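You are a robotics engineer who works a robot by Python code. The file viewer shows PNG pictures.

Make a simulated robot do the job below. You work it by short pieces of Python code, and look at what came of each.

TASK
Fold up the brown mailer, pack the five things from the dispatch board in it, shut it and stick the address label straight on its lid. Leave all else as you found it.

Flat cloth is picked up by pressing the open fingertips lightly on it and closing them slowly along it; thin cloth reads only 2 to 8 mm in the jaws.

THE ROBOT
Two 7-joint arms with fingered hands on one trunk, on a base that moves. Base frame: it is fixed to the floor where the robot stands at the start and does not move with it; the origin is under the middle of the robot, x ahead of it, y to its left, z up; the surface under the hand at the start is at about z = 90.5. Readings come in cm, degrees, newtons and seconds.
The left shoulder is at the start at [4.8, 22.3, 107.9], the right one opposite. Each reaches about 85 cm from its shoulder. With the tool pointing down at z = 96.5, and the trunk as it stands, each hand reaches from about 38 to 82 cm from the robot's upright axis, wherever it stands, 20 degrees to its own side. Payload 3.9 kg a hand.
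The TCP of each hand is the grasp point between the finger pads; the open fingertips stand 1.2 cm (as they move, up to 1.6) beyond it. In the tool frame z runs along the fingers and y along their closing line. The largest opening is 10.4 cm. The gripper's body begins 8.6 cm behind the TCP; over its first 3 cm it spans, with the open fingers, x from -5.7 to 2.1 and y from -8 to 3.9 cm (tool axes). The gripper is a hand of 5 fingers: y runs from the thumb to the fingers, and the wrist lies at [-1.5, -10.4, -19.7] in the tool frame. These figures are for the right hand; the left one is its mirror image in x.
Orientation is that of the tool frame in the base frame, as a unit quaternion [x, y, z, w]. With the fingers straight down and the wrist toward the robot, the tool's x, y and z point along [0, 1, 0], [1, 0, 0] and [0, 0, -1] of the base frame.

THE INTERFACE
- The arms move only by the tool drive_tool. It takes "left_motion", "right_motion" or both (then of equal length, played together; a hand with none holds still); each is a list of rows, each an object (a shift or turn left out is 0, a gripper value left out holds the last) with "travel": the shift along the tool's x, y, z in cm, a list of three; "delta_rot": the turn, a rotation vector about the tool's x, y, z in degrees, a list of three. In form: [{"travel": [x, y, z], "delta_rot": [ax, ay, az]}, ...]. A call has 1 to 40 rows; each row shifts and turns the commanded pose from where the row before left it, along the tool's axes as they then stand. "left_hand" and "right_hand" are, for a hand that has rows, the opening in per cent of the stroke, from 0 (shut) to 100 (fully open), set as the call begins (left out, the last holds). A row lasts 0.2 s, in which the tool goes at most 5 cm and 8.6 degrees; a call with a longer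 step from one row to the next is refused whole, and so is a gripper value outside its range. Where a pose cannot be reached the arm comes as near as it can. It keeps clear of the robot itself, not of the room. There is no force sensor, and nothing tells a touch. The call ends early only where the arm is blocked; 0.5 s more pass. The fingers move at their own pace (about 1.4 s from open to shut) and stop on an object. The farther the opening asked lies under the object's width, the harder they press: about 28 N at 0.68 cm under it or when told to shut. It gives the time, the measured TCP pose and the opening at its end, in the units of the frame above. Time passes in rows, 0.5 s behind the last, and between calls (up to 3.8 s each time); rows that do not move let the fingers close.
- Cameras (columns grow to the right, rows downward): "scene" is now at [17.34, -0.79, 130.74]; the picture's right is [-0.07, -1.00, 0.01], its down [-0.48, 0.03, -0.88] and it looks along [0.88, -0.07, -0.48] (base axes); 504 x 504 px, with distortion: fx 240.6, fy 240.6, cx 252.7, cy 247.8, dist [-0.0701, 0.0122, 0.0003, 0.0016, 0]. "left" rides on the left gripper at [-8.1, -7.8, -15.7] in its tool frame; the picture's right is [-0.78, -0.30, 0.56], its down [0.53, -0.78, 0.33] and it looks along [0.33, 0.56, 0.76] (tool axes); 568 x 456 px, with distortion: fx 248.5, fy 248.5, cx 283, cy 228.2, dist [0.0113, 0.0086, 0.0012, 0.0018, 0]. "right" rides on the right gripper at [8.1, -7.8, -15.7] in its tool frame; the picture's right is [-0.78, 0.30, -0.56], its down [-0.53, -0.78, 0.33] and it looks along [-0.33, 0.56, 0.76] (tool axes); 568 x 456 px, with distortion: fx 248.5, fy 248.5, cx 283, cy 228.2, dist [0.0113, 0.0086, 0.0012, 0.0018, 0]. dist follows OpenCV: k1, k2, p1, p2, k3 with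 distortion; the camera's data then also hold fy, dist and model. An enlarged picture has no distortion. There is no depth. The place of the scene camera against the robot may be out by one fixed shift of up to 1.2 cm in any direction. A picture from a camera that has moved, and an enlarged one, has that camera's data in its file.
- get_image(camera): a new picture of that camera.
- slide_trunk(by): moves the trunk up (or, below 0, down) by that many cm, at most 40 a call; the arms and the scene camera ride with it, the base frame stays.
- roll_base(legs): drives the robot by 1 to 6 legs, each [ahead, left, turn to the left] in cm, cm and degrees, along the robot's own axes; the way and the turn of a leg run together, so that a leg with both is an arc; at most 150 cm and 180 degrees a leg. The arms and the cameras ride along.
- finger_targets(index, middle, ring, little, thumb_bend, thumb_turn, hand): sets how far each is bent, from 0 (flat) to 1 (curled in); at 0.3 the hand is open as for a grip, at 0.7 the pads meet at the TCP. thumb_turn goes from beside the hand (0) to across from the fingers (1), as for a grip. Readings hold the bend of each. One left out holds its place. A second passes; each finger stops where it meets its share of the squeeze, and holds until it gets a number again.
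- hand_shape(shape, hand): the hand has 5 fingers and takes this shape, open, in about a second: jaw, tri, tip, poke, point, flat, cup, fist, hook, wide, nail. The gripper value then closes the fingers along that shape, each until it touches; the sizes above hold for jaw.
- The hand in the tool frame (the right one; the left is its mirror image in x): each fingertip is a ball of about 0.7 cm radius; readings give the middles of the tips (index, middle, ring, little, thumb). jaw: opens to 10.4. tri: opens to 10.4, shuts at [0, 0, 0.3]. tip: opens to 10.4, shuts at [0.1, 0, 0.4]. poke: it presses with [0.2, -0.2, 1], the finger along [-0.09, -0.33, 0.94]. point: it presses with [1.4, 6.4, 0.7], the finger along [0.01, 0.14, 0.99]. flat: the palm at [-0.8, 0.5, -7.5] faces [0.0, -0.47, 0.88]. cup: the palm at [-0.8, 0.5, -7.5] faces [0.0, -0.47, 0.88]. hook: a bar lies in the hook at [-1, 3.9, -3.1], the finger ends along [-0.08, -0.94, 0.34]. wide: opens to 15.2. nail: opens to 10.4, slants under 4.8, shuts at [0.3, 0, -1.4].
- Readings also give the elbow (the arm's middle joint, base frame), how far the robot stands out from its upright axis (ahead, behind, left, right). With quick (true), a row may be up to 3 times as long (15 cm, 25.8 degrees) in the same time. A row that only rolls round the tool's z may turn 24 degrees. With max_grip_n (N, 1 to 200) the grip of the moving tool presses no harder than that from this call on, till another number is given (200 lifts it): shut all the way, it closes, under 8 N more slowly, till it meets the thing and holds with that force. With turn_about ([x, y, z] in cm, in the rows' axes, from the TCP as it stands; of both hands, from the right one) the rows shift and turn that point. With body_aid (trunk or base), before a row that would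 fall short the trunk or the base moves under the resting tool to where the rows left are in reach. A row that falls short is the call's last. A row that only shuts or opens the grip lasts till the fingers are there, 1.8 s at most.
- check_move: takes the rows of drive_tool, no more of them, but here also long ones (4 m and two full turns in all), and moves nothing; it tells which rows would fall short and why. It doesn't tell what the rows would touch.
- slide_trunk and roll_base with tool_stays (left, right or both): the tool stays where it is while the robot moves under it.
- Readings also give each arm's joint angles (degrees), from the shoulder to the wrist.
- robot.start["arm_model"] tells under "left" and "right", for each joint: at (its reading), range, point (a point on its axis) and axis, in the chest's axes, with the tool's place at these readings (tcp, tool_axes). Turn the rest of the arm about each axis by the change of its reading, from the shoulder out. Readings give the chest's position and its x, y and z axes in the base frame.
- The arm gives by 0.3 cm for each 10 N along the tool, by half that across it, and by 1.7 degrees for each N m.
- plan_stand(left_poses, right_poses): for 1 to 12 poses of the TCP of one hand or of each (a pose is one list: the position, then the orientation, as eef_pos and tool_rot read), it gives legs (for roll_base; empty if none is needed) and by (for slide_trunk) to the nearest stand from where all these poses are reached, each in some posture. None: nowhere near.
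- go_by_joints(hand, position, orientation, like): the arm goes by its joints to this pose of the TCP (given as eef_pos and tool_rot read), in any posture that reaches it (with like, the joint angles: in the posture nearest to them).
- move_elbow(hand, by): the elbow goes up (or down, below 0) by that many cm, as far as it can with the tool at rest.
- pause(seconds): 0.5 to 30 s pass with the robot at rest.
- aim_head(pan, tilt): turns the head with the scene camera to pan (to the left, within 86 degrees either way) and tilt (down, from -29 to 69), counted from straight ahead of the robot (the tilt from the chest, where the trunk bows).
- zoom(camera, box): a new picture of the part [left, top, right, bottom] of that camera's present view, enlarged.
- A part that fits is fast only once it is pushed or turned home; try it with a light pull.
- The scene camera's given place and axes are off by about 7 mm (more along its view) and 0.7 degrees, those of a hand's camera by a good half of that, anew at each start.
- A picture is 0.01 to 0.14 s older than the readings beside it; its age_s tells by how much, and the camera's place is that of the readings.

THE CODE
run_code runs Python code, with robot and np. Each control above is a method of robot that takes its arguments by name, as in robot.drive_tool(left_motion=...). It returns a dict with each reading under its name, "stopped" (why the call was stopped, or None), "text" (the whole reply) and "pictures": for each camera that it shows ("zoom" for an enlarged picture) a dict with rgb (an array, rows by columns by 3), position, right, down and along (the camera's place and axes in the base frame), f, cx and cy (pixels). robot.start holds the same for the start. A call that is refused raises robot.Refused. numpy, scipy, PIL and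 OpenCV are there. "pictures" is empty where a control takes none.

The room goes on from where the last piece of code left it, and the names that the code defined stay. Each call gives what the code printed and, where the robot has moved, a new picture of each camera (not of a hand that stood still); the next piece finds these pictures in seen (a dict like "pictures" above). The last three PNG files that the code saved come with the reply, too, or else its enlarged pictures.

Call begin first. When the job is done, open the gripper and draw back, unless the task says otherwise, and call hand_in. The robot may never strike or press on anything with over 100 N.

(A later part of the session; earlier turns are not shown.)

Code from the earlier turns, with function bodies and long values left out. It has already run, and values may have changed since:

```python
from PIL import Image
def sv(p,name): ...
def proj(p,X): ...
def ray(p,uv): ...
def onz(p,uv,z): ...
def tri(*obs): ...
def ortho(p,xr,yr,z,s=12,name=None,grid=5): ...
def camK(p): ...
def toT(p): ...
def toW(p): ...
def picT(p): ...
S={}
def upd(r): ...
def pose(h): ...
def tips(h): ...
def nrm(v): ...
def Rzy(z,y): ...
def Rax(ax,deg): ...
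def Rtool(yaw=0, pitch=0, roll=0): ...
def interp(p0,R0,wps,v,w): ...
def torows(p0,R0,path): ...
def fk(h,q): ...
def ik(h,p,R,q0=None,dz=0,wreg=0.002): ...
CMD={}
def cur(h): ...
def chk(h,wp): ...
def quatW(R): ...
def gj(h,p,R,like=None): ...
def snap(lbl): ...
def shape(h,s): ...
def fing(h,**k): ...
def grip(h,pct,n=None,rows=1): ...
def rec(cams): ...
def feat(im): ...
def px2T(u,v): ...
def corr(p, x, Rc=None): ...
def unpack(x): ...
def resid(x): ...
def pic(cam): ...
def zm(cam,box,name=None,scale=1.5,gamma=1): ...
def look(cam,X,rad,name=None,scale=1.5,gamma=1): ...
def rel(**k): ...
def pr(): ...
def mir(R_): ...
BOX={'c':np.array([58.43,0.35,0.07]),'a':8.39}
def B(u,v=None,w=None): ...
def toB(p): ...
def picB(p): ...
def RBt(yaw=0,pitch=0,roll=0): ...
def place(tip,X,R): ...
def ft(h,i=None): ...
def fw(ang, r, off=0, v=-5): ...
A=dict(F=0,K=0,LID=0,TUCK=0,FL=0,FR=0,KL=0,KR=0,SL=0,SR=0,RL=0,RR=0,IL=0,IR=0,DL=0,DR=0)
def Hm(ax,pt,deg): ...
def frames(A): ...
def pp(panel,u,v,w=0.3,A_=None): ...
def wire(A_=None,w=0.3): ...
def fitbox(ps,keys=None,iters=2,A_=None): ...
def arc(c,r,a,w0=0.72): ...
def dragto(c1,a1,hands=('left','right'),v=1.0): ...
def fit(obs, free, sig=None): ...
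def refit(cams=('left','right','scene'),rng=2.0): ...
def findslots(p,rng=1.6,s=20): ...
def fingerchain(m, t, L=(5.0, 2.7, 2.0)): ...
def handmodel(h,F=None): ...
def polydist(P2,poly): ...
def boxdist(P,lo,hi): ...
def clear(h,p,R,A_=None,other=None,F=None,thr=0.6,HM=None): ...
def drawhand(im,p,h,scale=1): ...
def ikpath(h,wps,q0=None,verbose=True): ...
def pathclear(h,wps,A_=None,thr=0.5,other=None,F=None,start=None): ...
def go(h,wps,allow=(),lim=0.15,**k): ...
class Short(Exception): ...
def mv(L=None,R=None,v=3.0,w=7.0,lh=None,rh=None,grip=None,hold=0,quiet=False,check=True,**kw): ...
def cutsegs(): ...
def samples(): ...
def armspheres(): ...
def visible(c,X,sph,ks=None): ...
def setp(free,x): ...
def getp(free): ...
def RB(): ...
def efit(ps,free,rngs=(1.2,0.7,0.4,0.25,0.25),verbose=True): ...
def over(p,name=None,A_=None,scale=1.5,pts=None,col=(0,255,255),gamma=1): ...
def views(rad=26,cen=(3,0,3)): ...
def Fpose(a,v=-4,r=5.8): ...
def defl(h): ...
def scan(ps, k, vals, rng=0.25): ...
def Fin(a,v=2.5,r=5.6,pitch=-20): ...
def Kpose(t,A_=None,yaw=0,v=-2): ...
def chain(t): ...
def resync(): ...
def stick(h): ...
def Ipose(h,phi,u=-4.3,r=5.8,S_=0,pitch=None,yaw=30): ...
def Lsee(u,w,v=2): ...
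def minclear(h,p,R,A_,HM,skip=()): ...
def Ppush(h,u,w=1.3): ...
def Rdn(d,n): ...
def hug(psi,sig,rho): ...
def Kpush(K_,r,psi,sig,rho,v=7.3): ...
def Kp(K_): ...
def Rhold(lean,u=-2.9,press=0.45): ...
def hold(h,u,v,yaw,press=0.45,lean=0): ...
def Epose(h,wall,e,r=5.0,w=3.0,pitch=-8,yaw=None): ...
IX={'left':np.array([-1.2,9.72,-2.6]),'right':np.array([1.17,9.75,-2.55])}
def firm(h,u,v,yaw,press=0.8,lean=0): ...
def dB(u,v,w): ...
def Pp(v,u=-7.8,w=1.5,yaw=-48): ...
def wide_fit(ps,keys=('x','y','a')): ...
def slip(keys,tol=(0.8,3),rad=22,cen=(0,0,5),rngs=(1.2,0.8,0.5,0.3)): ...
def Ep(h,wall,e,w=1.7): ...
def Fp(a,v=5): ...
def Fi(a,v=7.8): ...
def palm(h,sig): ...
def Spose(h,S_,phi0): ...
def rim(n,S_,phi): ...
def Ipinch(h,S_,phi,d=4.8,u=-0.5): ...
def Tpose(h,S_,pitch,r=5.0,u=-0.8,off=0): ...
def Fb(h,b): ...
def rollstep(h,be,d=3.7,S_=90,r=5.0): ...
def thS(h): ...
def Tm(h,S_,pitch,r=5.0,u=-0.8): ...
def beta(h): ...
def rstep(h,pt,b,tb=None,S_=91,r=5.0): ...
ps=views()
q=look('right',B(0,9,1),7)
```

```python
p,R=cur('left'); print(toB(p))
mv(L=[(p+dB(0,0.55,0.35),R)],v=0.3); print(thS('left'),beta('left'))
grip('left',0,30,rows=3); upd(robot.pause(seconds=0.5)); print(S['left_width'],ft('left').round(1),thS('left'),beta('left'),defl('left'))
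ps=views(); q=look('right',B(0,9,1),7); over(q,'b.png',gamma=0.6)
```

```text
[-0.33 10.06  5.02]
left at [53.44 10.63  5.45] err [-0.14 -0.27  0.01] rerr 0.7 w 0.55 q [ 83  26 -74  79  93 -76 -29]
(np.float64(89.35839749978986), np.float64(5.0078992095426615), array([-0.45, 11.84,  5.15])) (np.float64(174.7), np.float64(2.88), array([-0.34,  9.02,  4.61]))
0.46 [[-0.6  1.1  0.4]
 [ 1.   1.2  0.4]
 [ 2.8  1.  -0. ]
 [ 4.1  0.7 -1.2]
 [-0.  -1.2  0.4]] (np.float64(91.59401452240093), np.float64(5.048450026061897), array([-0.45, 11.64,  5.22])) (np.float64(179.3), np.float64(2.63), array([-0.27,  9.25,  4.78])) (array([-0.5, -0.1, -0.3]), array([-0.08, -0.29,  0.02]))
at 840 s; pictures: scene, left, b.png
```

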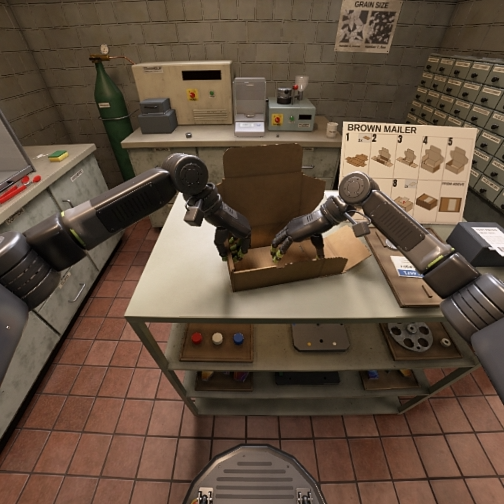

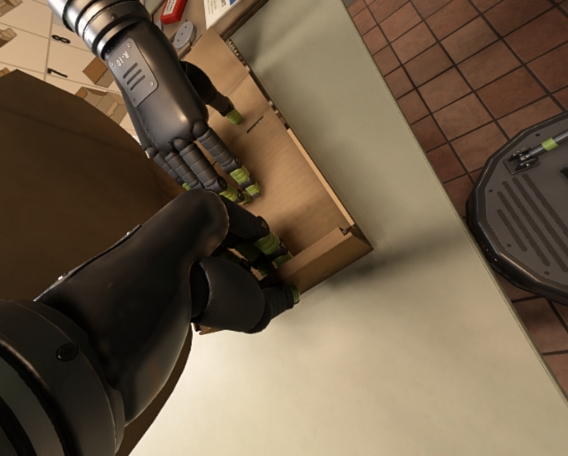

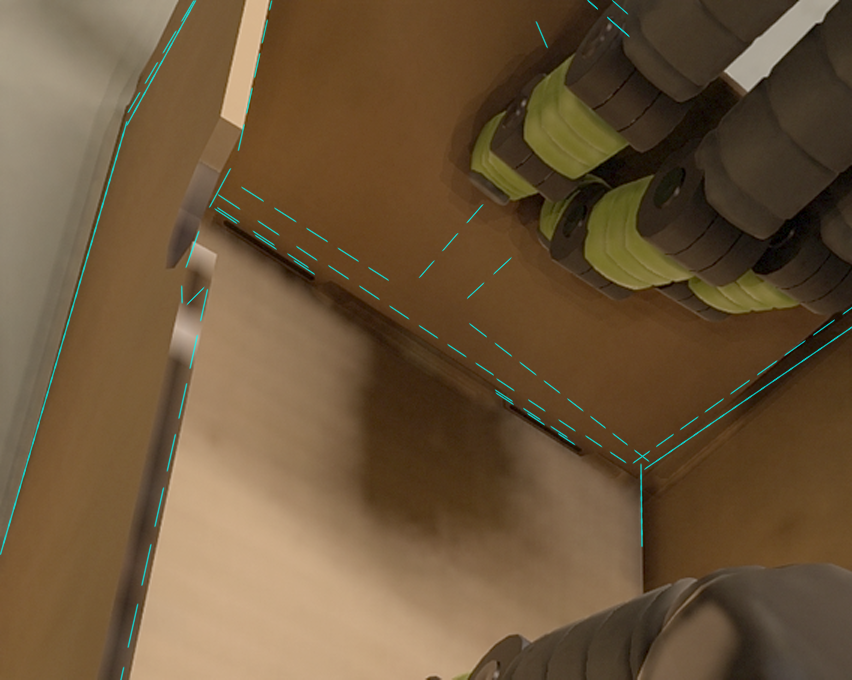

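```python
efit(ps,['x','y','a','F','K','LID'],rngs=(0.8,0.5,0.3,0.25)); print(thS('left'),beta('left'))
q=look('right',B(0,10,0.5),5.5); over(q,'b.png',gamma=0.55,scale=2); 
q2=look('right',B(3.6,10,0.5),2.5); Image.fromarray(np.clip(255*(q2['rgb']/255.)**0.55,0,255).astype(np.uint8)).resize((1000,803)).save('a.png'); over(ps[2],'c.png')
```

```text
fit {'x': 56.01, 'y': 0.8, 'a': 12.3, 'F': 88.4, 'K': 86.6, 'LID': -4.3} med res 0.02 n {'F': 90, 'K': 0, 'LID': 0}
(np.float64(94.04800869299828), np.float64(5.019237302019702), array([-0.32, 11.42,  5.22])) (np.float64(174.6), np.float64(2.71), array([-0.17,  9.03,  4.78]))
at 843 s; pictures: b.png, a.png, c.png
```

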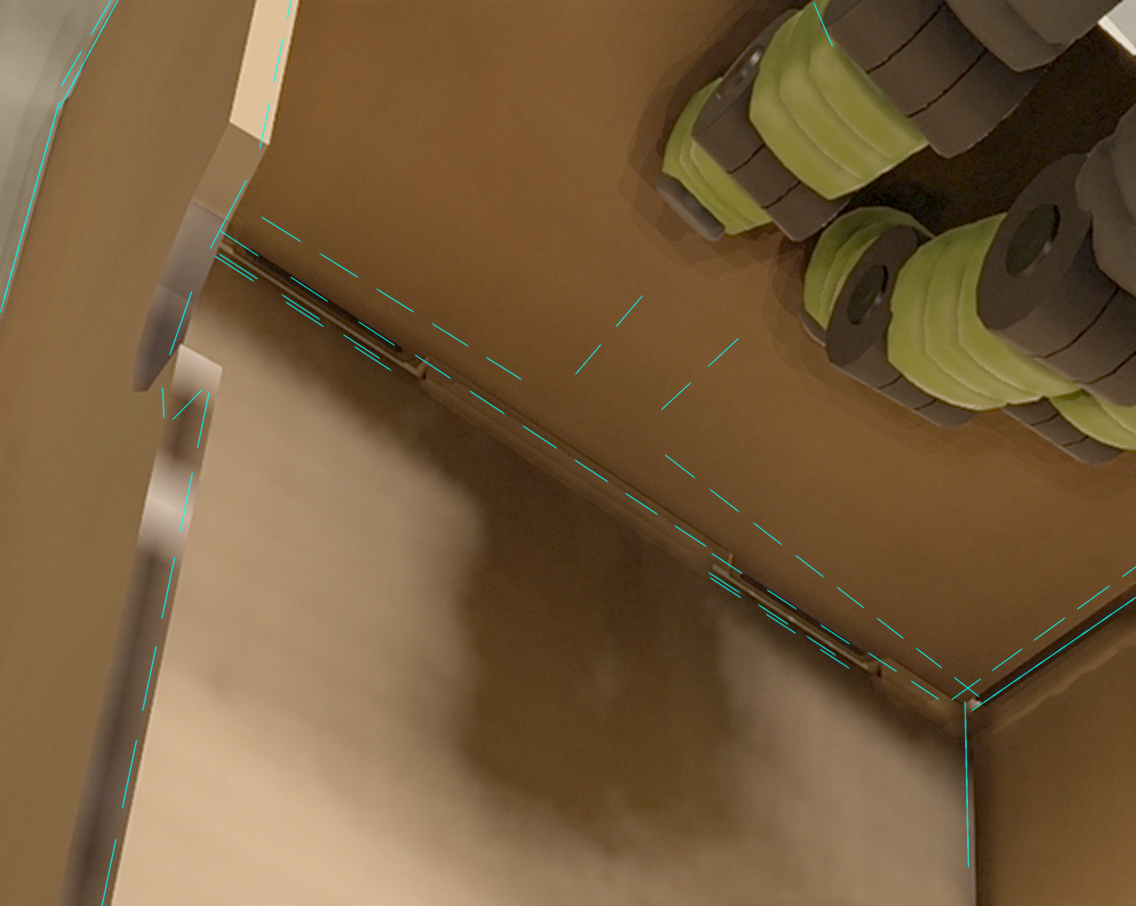

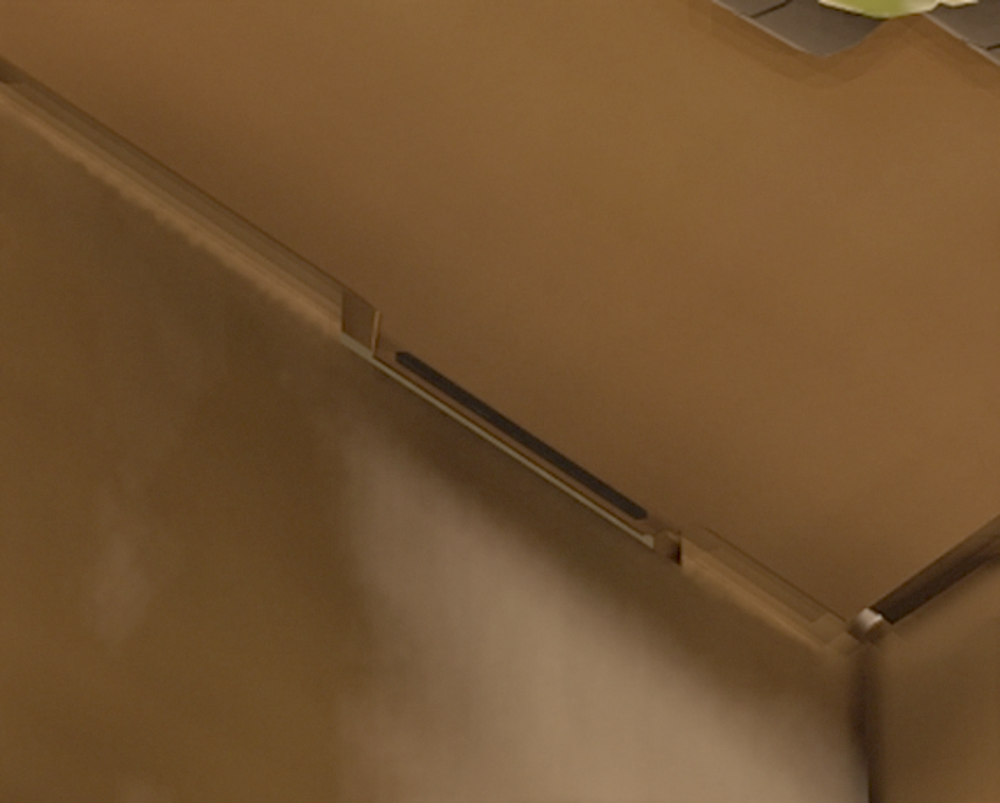

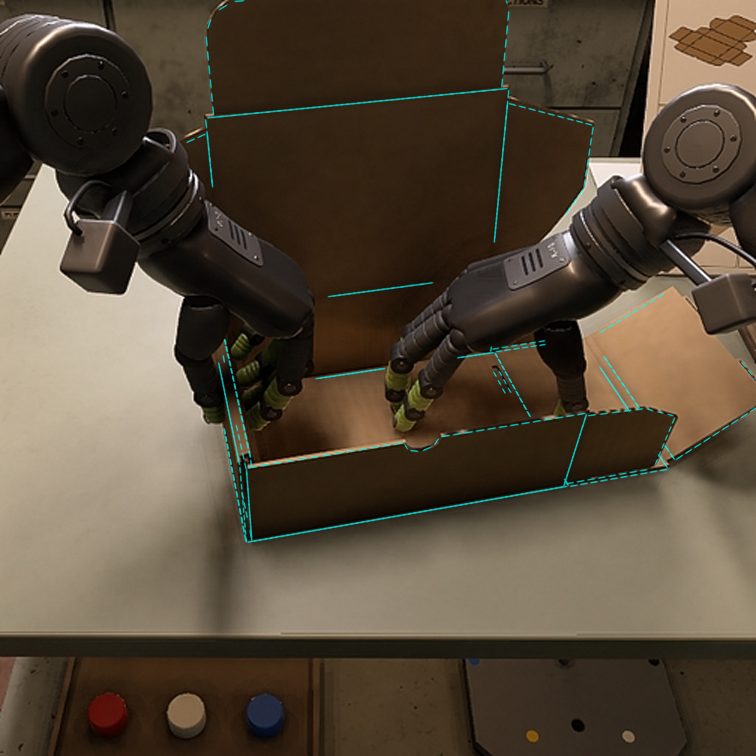

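```python
upd(robot.pause(seconds=3))
grip('left',22,rows=2); grip('left',50,rows=2); upd(robot.pause(seconds=0.5))
ps=views(); efit(ps,['x','y','a','F','K','SL'],rngs=(0.6,0.4,0.25))
q=look('right',B(0,10,2),7); over(q,'b.png',gamma=0.55,scale=1.5)
q2=look('right',B(3.6,10,0.5),2.5); Image.fromarray(np.clip(255*(q2['rgb']/255.)**0.55,0,255).astype(np.uint8)).resize((1000,803)).save('a.png')
```

```text
fit {'x': 55.97, 'y': 0.76, 'a': 12.6, 'F': 88.6, 'K': 87.0, 'SL': 90.5} med res 0.02 n {'F': 87, 'K': 0, 'SL': 36}
at 853 s; pictures: scene, left, b.png, a.png
```

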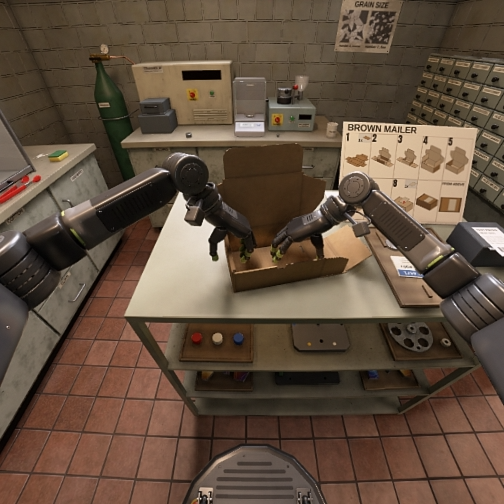

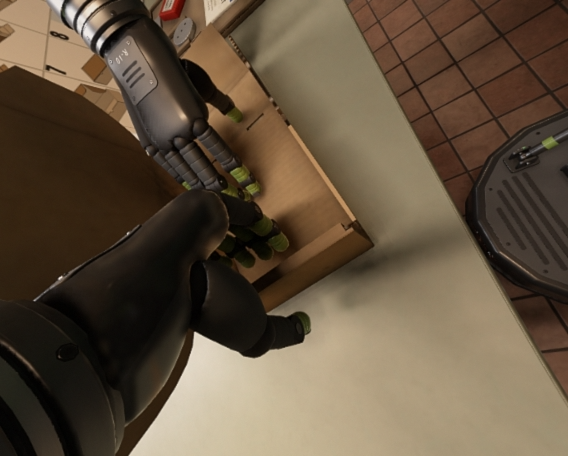

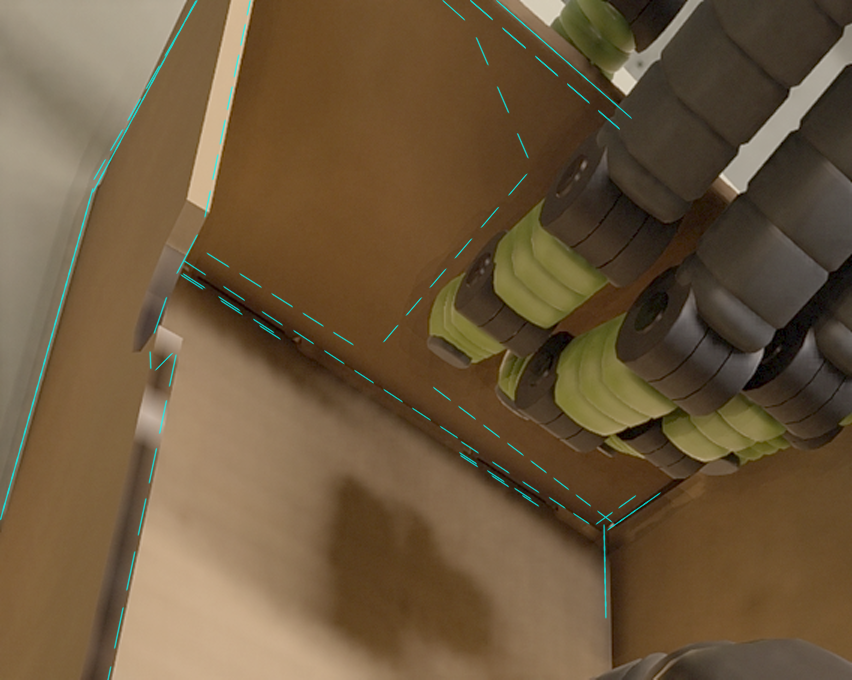

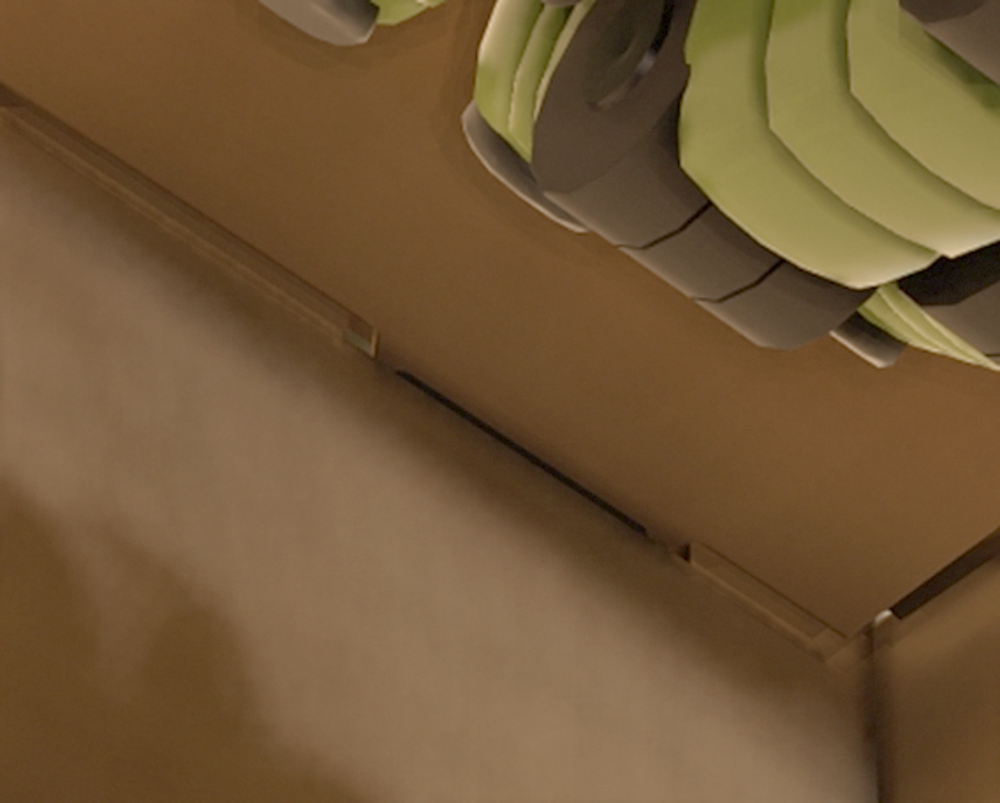

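```python
A.update(SL=90,RL=90,IL=90)
p,R=cur('right'); go('right',[(p+[0,0,12],R),(B(-6,-14,20),R)],allow=('BASE','SR','table'),v=3)
Pl=(B(-0.8,10.52,4.6),RBt(-90,-3)); go('left',[Pl],v=1.5)
grip('left',0,25,rows=2); print(S['left_width'],defl('left'))
def boxmove(h,c,a,n=8,lift=0.0):
    c0,a0=BOX['c'].copy(),BOX['a']; p,R=cur(h); W=[]
    for t in np.linspace(0,1,n+1)[1:]:
        Q=Rax([0,0,1],(a-a0)*t); W.append((c0+(np.r_[c,c0[2]]-c0)*t+Q@(p-c0)+[0,0,lift],Q@R))
    return W
W=boxmove('left',(56.4,18),-10); print(W[-1][0]); ikpath('left',W); print(toT(np.r_[S['robot x, y, heading'][:2],90.5]))
```

```text
right at [ 53.36 -14.28  20.15] err [ 0.18 -0.07  0.08] rerr 0.2 w 10.36 q [  84   36  -46   72  103 -100  -48]
left at [52.75 10.82  4.66] err [-0.14 -0.04 -0.01] rerr 0.5 w 4.93 q [ 80  31 -71  86  93 -71 -27]
0.16 (array([ 0.3,  0.3, -0.1]), array([-0.13, -0.03, -0.02]))
[57.44 28.5   4.67]
left ik worst 0.0 qmin [ 80.  32. -70.  54.  96. -94. -80.] qmax [ 82.  36. -66.  82. 106. -73. -34.]
[0.84 5.   0.  ]
at 862 s; pictures: scene, right, left
```

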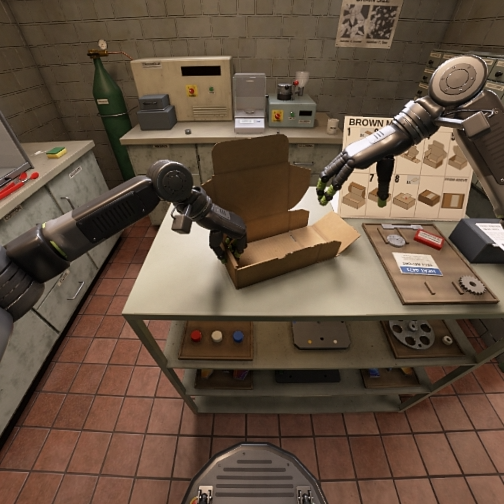

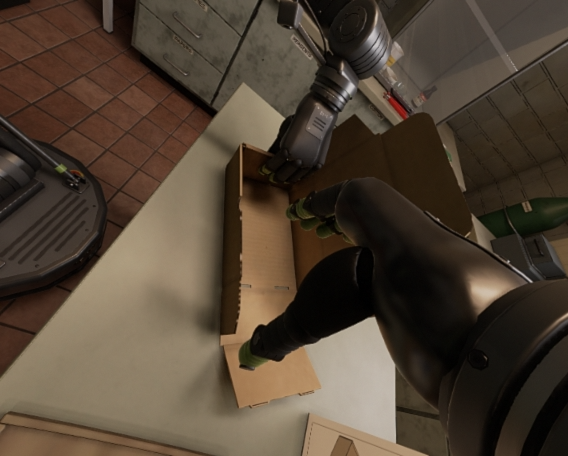

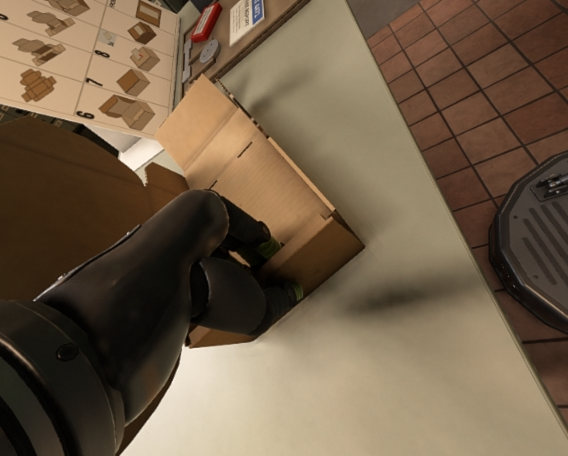

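```python
ps=views(); piv=B(-0.8,10.5,0)
def setpiv(piv,loc,a):
    BOX['a']=a; BOX['c']=BOX['c']+(piv-B(*loc))*[1,1,0]
setpiv(piv,(-0.8,10.5,0),24); efit(ps,['x','y','a'],rngs=(2,1.5,1,0.6,0.3)); efit(ps,['x','y','a','F','K','SR','RR'],rngs=(0.6,0.3,0.25))
over(ps[2],'a.png'); print(ft('left').round(1),toB(tips('left')).round(1))
```

```text
fit {'x': 57.5, 'y': 1.71, 'a': 23.0} med res 0.02 n {}
fit {'x': 57.49, 'y': 1.71, 'a': 22.9, 'F': 88.6, 'K': 86.8, 'SR': 0.6, 'RR': 26.1} med res 0.02 n {'F': 89, 'K': 0, 'SR': 42, 'RR': 0}
[[-0.6  0.8  0.5]
 [ 1.1  0.6  0.4]
 [ 2.7  0.3 -0.1]
 [ 4.3  0.3 -1.2]
 [-0.3 -1.1  0.2]] [[-1.5  9.6  4. ]
 [ 0.1  9.5  4.2]
 [ 1.8  9.4  4.6]
 [ 3.4  9.1  5.7]
 [-0.9 11.4  4.4]]
at 862 s; pictures: a.png
```

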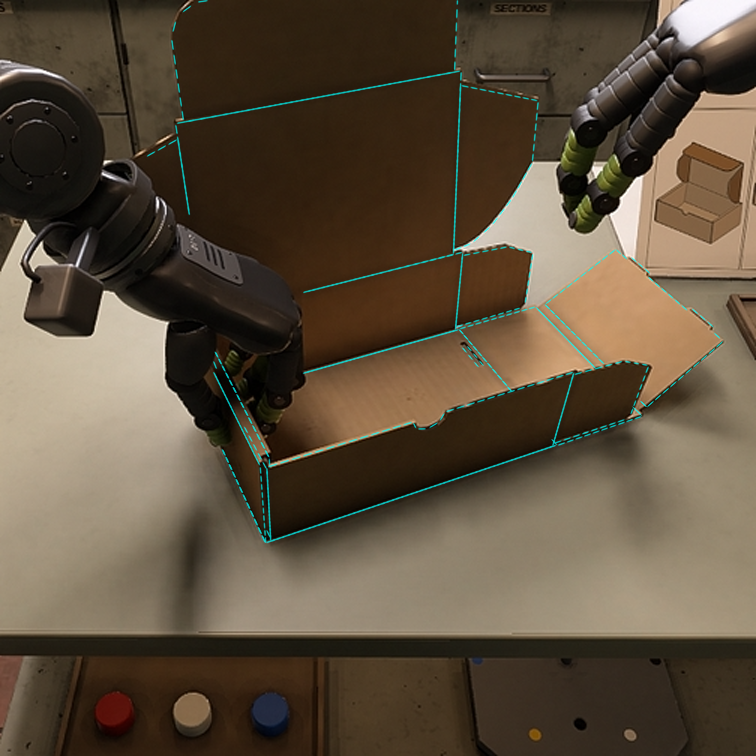

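```python
W=boxmove('left',(56.4,18),-10,n=10,lift=0.05); Q,e=ikpath('left',W); print(Q[-1].round())
print(robot.start['arm_model']['left']['joints'] if 'joints' in robot.start['arm_model']['left'] else robot.start['arm_model']['left'])
```

```text
left ik worst 0.0 qmin [  80.   30.  -70.   47.   96. -100.  -91.] qmax [ 84.  34. -67.  82. 107. -73. -34.]
[  84.   30.  -67.   47.  106. -100.  -91.]
{'at': [93.23, 35.36, -31.99, 88.24, 52.58, -114.64, 27.11], 'range': [[-66.0, 170.0], [-23.0, 147.0], [-147.0, 147.0], [2.0, 144.0], [-164.0, 164.0], [-115.0, 115.0], [-172.0, 172.0]], 'point': [[3.75, 15.35, 0.04], [3.75, 22.3, 0.04], [11.75, 27.99, 0.51], [30.93, 40.4, 3.34], [35.27, 37.57, 11.76], [41.05, 29.06, 29.56], [44.92, 29.06, 25.65]], 'axis': [[0.0, -1.0, 0.0], [-0.0587, 0.0, 0.9983], [-0.8141, -0.5787, -0.0479], [0.5211, -0.6917, -0.5001], [-0.2812, 0.4141, -0.8657], [-0.3234, -0.8902, -0.3208], [-0.704, -0.0001, 0.7102]], 'slides': [False, False, False, False, False, False, False], 'tcp': [54.05, 27.56, 11.42], 'tool_axes': [[-0.0003, 1.0, -0.0001], [0.9909, 0.0003, 0.1348], [0.1348, 0.0, -0.9909]]}
at 862 s; pictures: none, as the robot has not moved
```

```python
mv(L=W[:5],v=1.5,w=4)
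r=upd(robot.roll_base(legs=[[0,9,0]],tool_stays='left')); print(r['stopped'],S['robot x, y, heading']); CMD.pop('right',None); CMD['left']=pose('left')
mv(L=W[5:],v=1.5,w=4)
BOX['c'][:2]=(56.4,18); BOX['a']=-10
ps=views(); efit(ps,['x','y','a'],rngs=(2,1.5,1,0.6,0.3)); efit(ps,['x','y','a','F','K','SR','RR'],rngs=(0.6,0.3,0.25))
over(ps[2],'a.png'); print(toT(np.r_[S['robot x, y, heading'][:2],90.5]))
```

```text
left at [54.99 20.06  4.7 ] err [-0.14  0.13 -0.02] rerr 0.2 w 0.13 q [ 80  35 -68  72 104 -83 -59]
None [20.1, 59.3, -15.3]
left at [57.53 28.25  4.76] err [0.02 0.08 0.04] rerr 0.2 w 0.12 q [ 83  24 -66  52 104 -95 -81]
fit {'x': 56.28, 'y': 17.98, 'a': -12.1} med res 0.02 n {}
fit {'x': 56.3, 'y': 18.0, 'a': -12.1, 'F': 88.1, 'K': 86.5, 'SR': 0.1, 'RR': 26.3} med res 0.03 n {'F': 90, 'K': 0, 'SR': 50, 'RR': 0}
[ 0.87 14.25  0.  ]
at 869 s; pictures: scene, right, left, a.png
```

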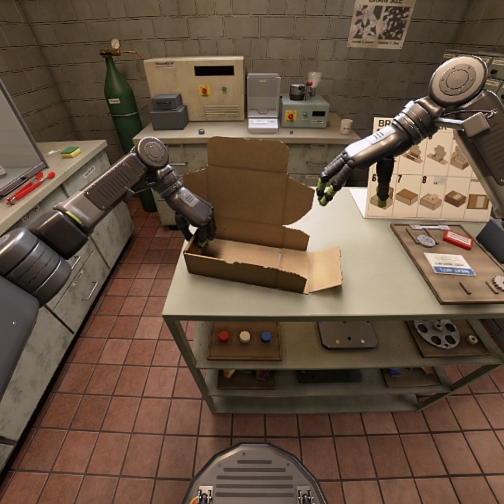

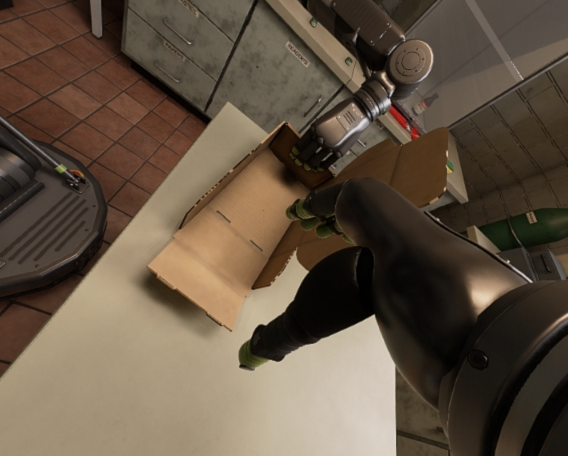

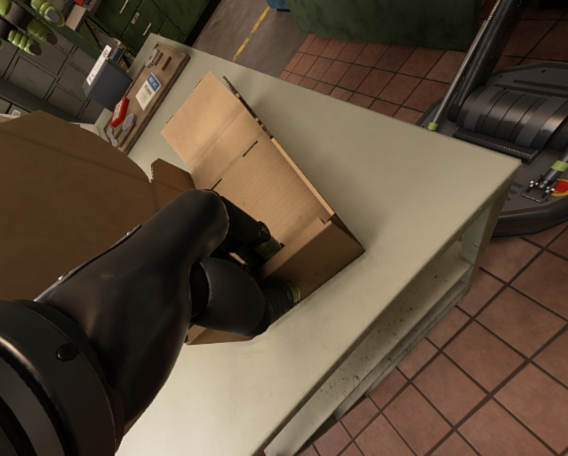

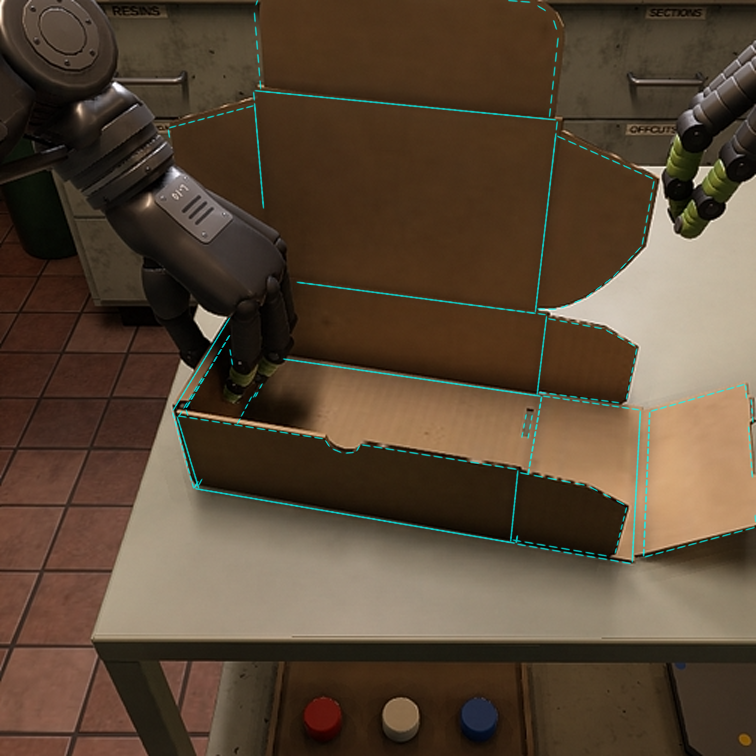

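```python
grip('left',45,200,rows=2); p,R=cur('left'); go('left',[(p+[0,0,8],R)],v=2.5)
grip('left',100,rows=1); upd(robot.pause(seconds=1.0))
Lh=firm('left',-1,1.5,-78,0.75); print(clear('left',*Lh,thr=1.2))
go('left',[(Lh[0]+[0,0,11],Lh[1]),(Lh[0]+[0,0,2],Lh[1])],v=2.5); mv(L=[Lh],v=1.0)
print(toB(tips('left')).round(2))
p,R=cur('right'); mv(R=[(p+dB(0,-8,0),R)],quiet=True)
stick('right'); fing('right',thumb_bend=.55,thumb_turn=0); upd(robot.pause(seconds=1.5)); print(ft('right'),IX)
ps=slip(['F','K'])
for wall in 'FK':
    for e in [-5,0,30,60,90,110,130]:
        P=Ep('right',wall,e); print(wall,e,toB(P[0]).round(1),clear('right',*P,{wall+'R':e}))
    ikpath('right',[Ep('right',wall,e) for e in range(0,131,10)])
```

```text
left at [57.41 28.24 12.85] err [-0.1   0.07  0.13] rerr 0.2 w 4.62 q [  91   23  -66   50  108 -102  -77]
{'BASE:f1': 1.2, 'BASE:t0': -0.6, 'BASE:t1': -0.7, 'BASE:t2': -0.3, 'BASE:t4': -0.8, 'BASE:th': 1.2, 'IL:t4': 1.2, 'IL:th': 1.2, 'table:t0': -0.3, 'table:t1': -0.4, 'table:t2': 0.0, 'table:t4': -0.5}
left at [55.77 19.63  2.66] err [-0.15  0.05  0.06] rerr 0.3 w 9.7 q [ 77  26 -68  70 101 -74 -52]
left at [55.9  19.56  1.18] err [-0.02 -0.03  0.58] rerr 0.6 w 9.71 q [ 76  26 -68  70 100 -73 -53]
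[[-0.11 -4.31  1.01]
 [ 1.56 -4.11  1.07]
 [ 3.24 -3.81  1.35]
 [ 4.61 -3.21  3.28]
 [-1.77  7.33  0.83]]
right [[ 1.23  9.84 -2.66]
 [-0.95 -0.68 -5.71]
 [-2.44 -0.95 -6.27]
 [-3.73 -0.96 -6.55]
 [ 1.81  3.02 -2.76]]
[[ 1.23  9.84 -2.66]
 [-0.95 -0.68 -5.71]
 [-2.44 -0.95 -6.27]
 [-3.73 -0.96 -6.55]
 [ 8.98 -0.9  -4.84]] {'left': array([-1.2 ,  9.72, -2.6 ]), 'right': array([ 1.17,  9.75, -2.55])}
fit {'x': 56.2, 'y': 17.89, 'a': -12.2, 'F': 87.7, 'K': 86.4} med res 0.04 n {'F': 87, 'K': 0}
F -5 [-13.1 -24.4   3.3] {'FR:f0': -0.2, 'FR:t0': -0.2}
F 0 [-12.7 -24.5   3.3] {'FR:f0': -0.2, 'FR:t0': -0.2}
F 30 [ -7.9 -25.1   3.4] {'FR:f0': -0.3, 'FR:t0': -0.3}
F 60 [ -3.5 -23.9   3.5] {'FR:f0': -0.3, 'FR:t0': -0.3}
F 90 [ -1.5 -21.5   3.5] {'FR:f0': -0.3, 'FR:t0': -0.3}
F 110 [ -0.8 -19.6   3.5] {'FR:f0': -0.2, 'FR:t0': -0.2}
F 130 [ -0.9 -17.8   3.5] {'FR:f0': -0.1, 'FR:t0': -0.1}
right ik worst 0.0 qmin [  62.   26.  -58.   83.   72. -100.  -30.] qmax [ 73.  44. -52. 120.  76. -98.  21.]
K -5 [ 11.3 -25.2   3.2] {'KR:f0': -0.2, 'KR:t0': -0.1}
K 0 [ 10.9 -25.3   3.3] {'KR:f0': -0.2, 'KR:t0': -0.1}
K 30 [  7.3 -25.3   3.4] {'KR:f0': -0.2, 'KR:t0': -0.2}
K 60 [  2.8 -23.9   3.6] {'KR:f0': -0.3, 'KR:t0': -0.3}
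K 90 [ -1.1 -21.1   3.3] {'KR:f0': -0.2, 'KR:t0': -0.2}
K 110 [ -2.1 -18.9   3. ] {'KR:f0': -0.1, 'KR:t0': -0.1}
K 130 [ -2.3 -16.8   2.7] {'KR:f0': 0.0, 'KR:t0': -0.1, 'HAND:t0-f1': 1.8}
right ik worst 0.0 qmin [ 72.  22. -64.  45.  69. -94. -67.] qmax [ 84.  35. -61.  94.  81. -89.  12.]
at 890 s; pictures: scene, right, left, 1343_zoom.png
```

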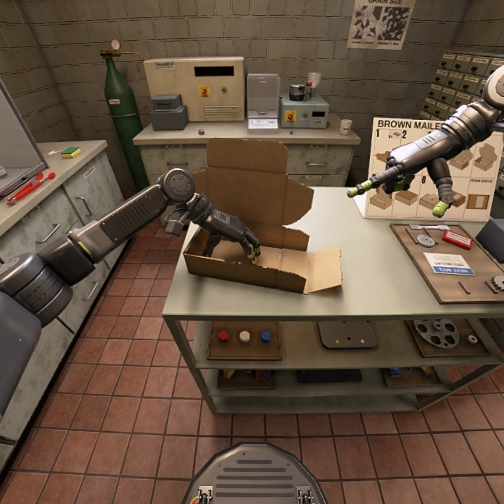

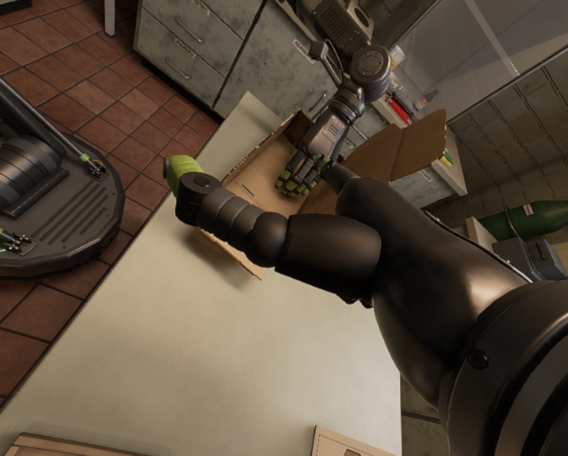

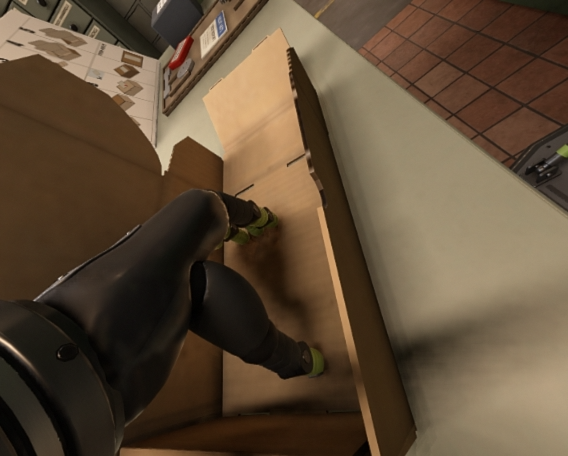

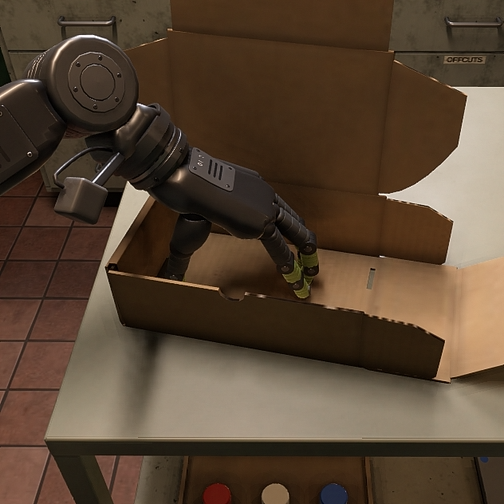

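```python
P0=Ep('right','F',0); pre=(P0[0]+dB(-1.8,0,0),P0[1])
go('right',[(pre[0]+[0,0,14],pre[1]),pre],v=3)
mv(R=[Ep('right','F',e) for e in range(0,66,8)],v=0.6,w=4)
A['FR']=58; ps=slip(['F','FR']); print(ft('right',0))
over(ps[2],'a.png')
```

```text
right at [36.7  -3.21  3.52] err [-0.19 -0.16  0.18] rerr 0.5 w 12.01 q [ 77  51 -70 124  79 -89  27]
right at [48.25 -4.7   3.69] err [ 0.13 -0.14  0.14] rerr 0.2 w 11.78 q [ 79  41 -70  95  85 -89 -17]
fit {'x': 56.38, 'y': 17.83, 'a': -12.0, 'F': 87.7, 'FR': 64.3} med res 0.03 n {'F': 66, 'FR': 44}
[ 1.39  9.92 -2.93]
at 901 s; pictures: scene, right, a.png
```

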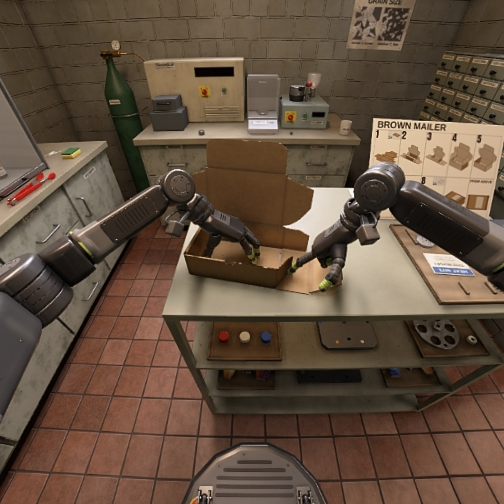

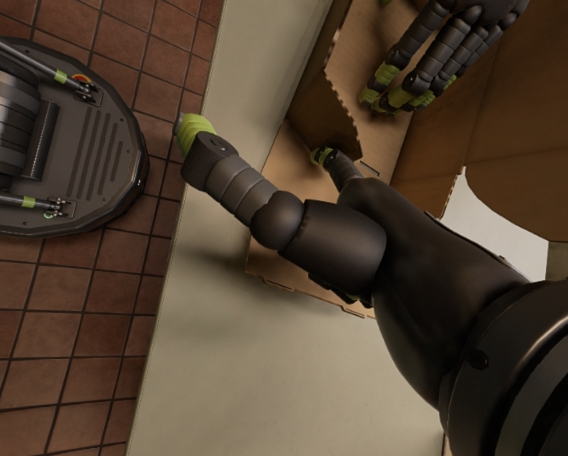

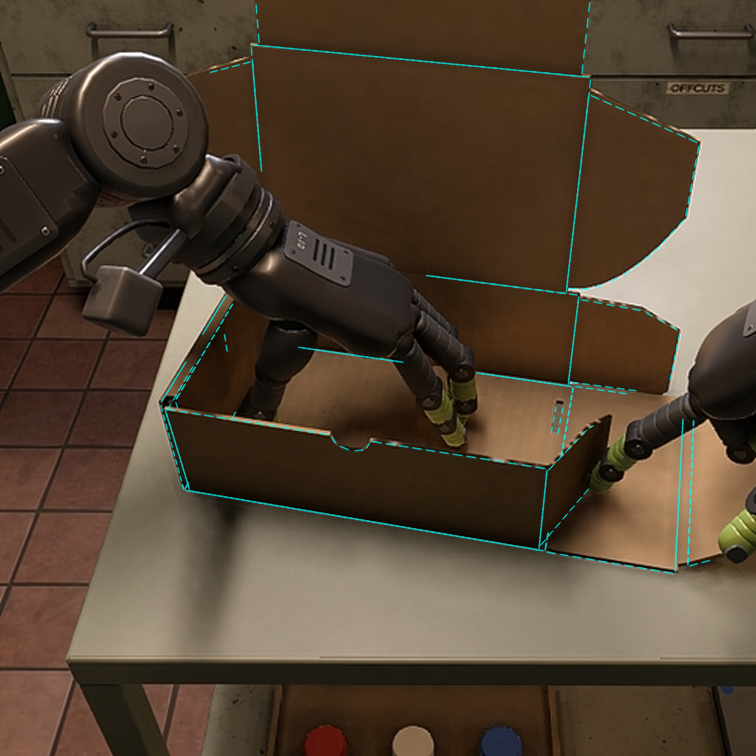

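```python
mv(R=[Ep('right','F',e) for e in list(range(72,127,8))+[127]],v=0.6,w=4,hold=12)
A['FR']=125; ps=slip(['F','FR']); print(ft('right',0))
mv(R=[Ep('right','F',e) for e in [118,108,98,88,78,70]],v=0.8,w=4,hold=3)
A['FR']=92; ps=slip(['F','FR']); over(ps[2],'a.png')
```

```text
right at [51.74  0.07  3.65] err [-0.07 -0.28  0.08] rerr 0.4 w 12.18 q [ 81  30 -70  83  85 -90 -29]
fit {'x': 56.36, 'y': 17.81, 'a': -12.0, 'F': 88.1, 'FR': 132.2} med res 0.04 n {'F': 76, 'FR': 44}
[ 1.04 10.16 -3.2 ]
right at [49.07 -4.39  3.7 ] err [ 0.12 -0.06  0.17] rerr 0.4 w 11.91 q [ 80  40 -70  93  85 -89 -20]
fit {'x': 56.41, 'y': 17.79, 'a': -12.0, 'F': 87.8, 'FR': 97.6} med res 0.03 n {'F': 66, 'FR': 51}
at 913 s; pictures: scene, right, a.png
```

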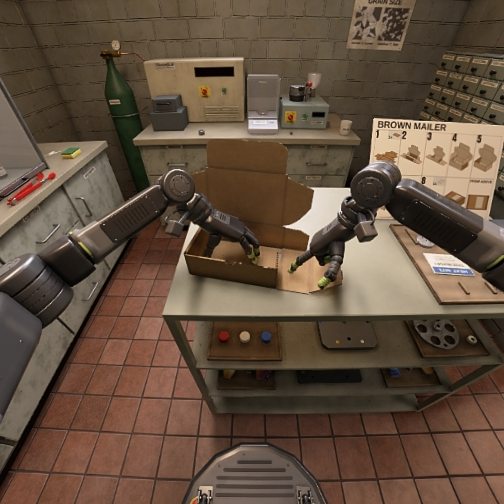

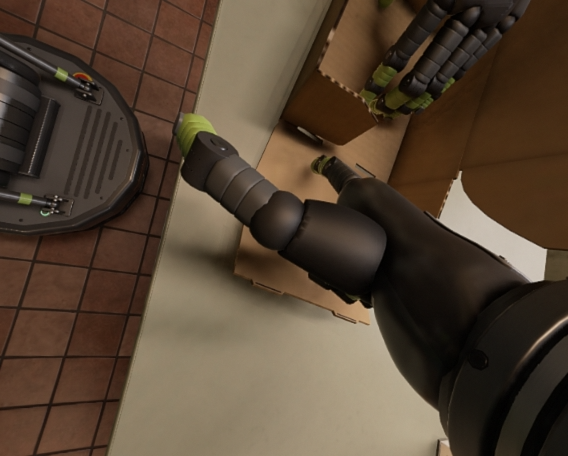

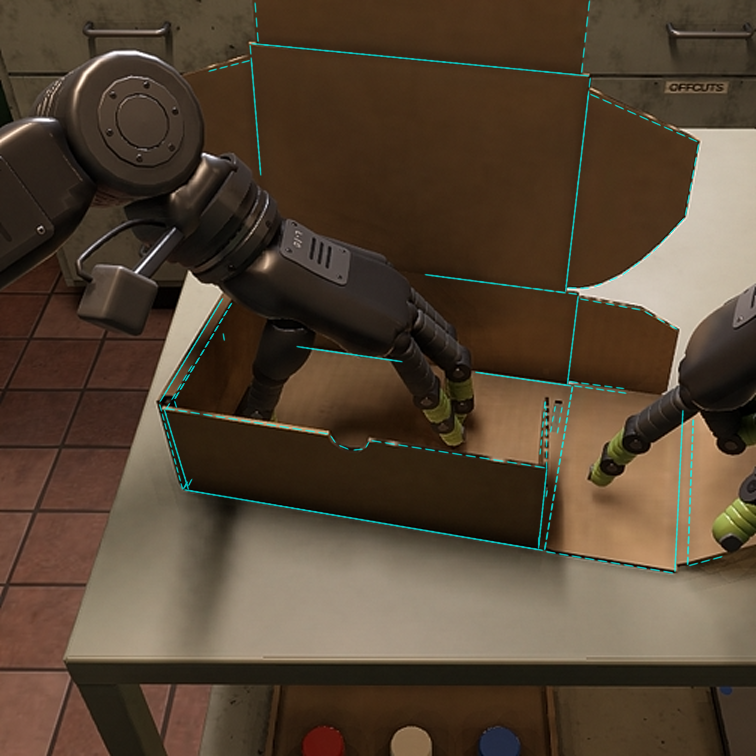

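```python
p,R=cur('right'); ax=R@nrm([0,0.72,0.69])
P0=Ep('right','K',0); pre=(P0[0]+dB(1.6,0,0),P0[1]); ax2=P0[1]@nrm([0,0.72,0.69])
W=[(p-ax*9,R),(pre[0]-ax2*10,pre[1]),pre]
print(pathclear('right',W,thr=1.0)); ikpath('right',W)
go('right',W,v=3)
mv(R=[Ep('right','K',e) for e in range(0,66,8)],v=0.6,w=4)
A['KR']=60; ps=slip(['K','KR']); print(ft('right',0)); over(ps[2],'a.png')
```

```text
{'table:t0': 1.0}
right ik worst 0.01 qmin [  87.   17.  -71.   24.   87. -100.  -80.] qmax [ 98.  44. -66.  94.  92. -91. -20.]
right at [63.54 -9.77  3.56] err [ 0.19 -0.2   0.24] rerr 0.2 w 11.91 q [ 87  18 -68  34  84 -93 -73]
right at [53.53 -5.88  3.7 ] err [-0.11 -0.09  0.11] rerr 0.3 w 12.59 q [ 81  36 -70  81  85 -88 -26]
fit {'x': 56.41, 'y': 17.82, 'a': -12.0, 'K': 86.5, 'KR': 58.1} med res 0.02 n {'K': 0, 'KR': 52}
[ 0.26  9.81 -2.95]
at 924 s; pictures: scene, right, a.png
```

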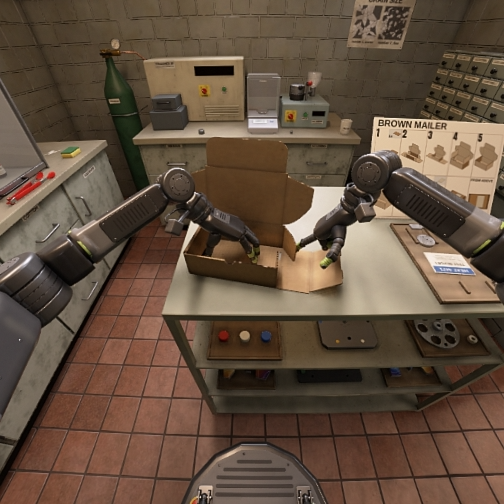

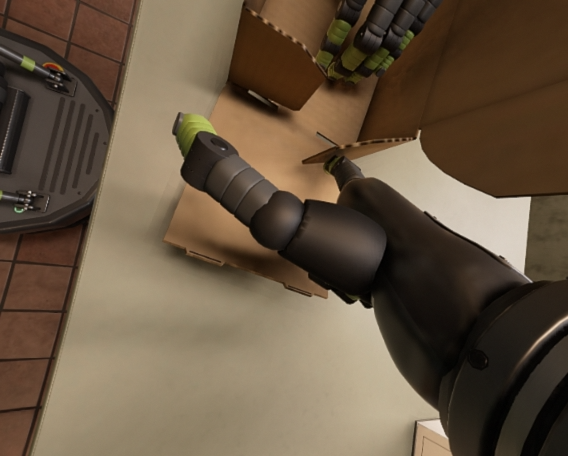

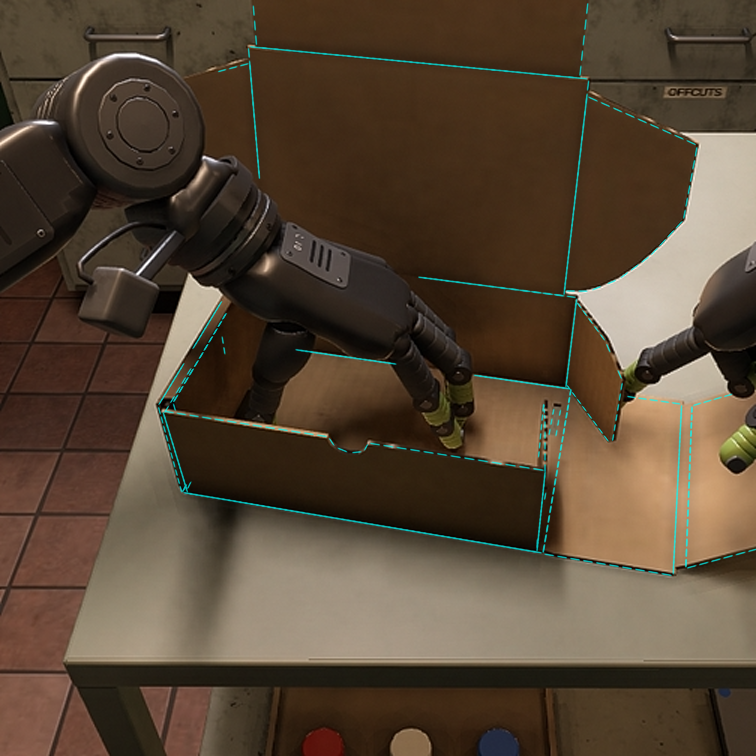

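```python
W=[Ep('right','K',e) for e in list(range(72,123,8))+[123]]
print(clear('right',*W[-1],{'KR':123},thr=0.8))
mv(R=W,v=0.6,w=4,hold=8)
A['KR']=123; ps=slip(['K','KR']); print(ft('right',0))
mv(R=[Ep('right','K',e) for e in [115,106,97,88,78,70]],v=0.8,w=4,hold=3)
A['KR']=92; ps=slip(['F','K','FR','KR']); over(ps[2],'a.png'); over(ps[1],'b.png')
```

```text
{'KR:f0': -0.3, 'KR:t0': -0.3}
right at [50.55  1.04  2.99] err [ 0.04 -0.13  0.1 ] rerr 0.3 w 11.1 q [ 78  35 -70  94  76 -84  10]
fit {'x': 56.46, 'y': 17.86, 'a': -12.0, 'K': 86.6, 'KR': 109.9} med res 0.04 n {'K': 0, 'KR': 34}
[ 1.88  8.57 -1.6 ]
right at [52.89 -5.18  3.62] err [-0.04 -0.12  0.1 ] rerr 0.4 w 11.87 q [ 81  37 -70  83  84 -88 -21]
fit {'x': 56.36, 'y': 17.81, 'a': -12.2, 'F': 87.3, 'K': 86.7, 'FR': 97.4, 'KR': 90.1} med res 0.03 n {'F': 61, 'K': 0, 'FR': 56, 'KR': 58}
at 936 s; pictures: scene, right, a.png, b.png
```

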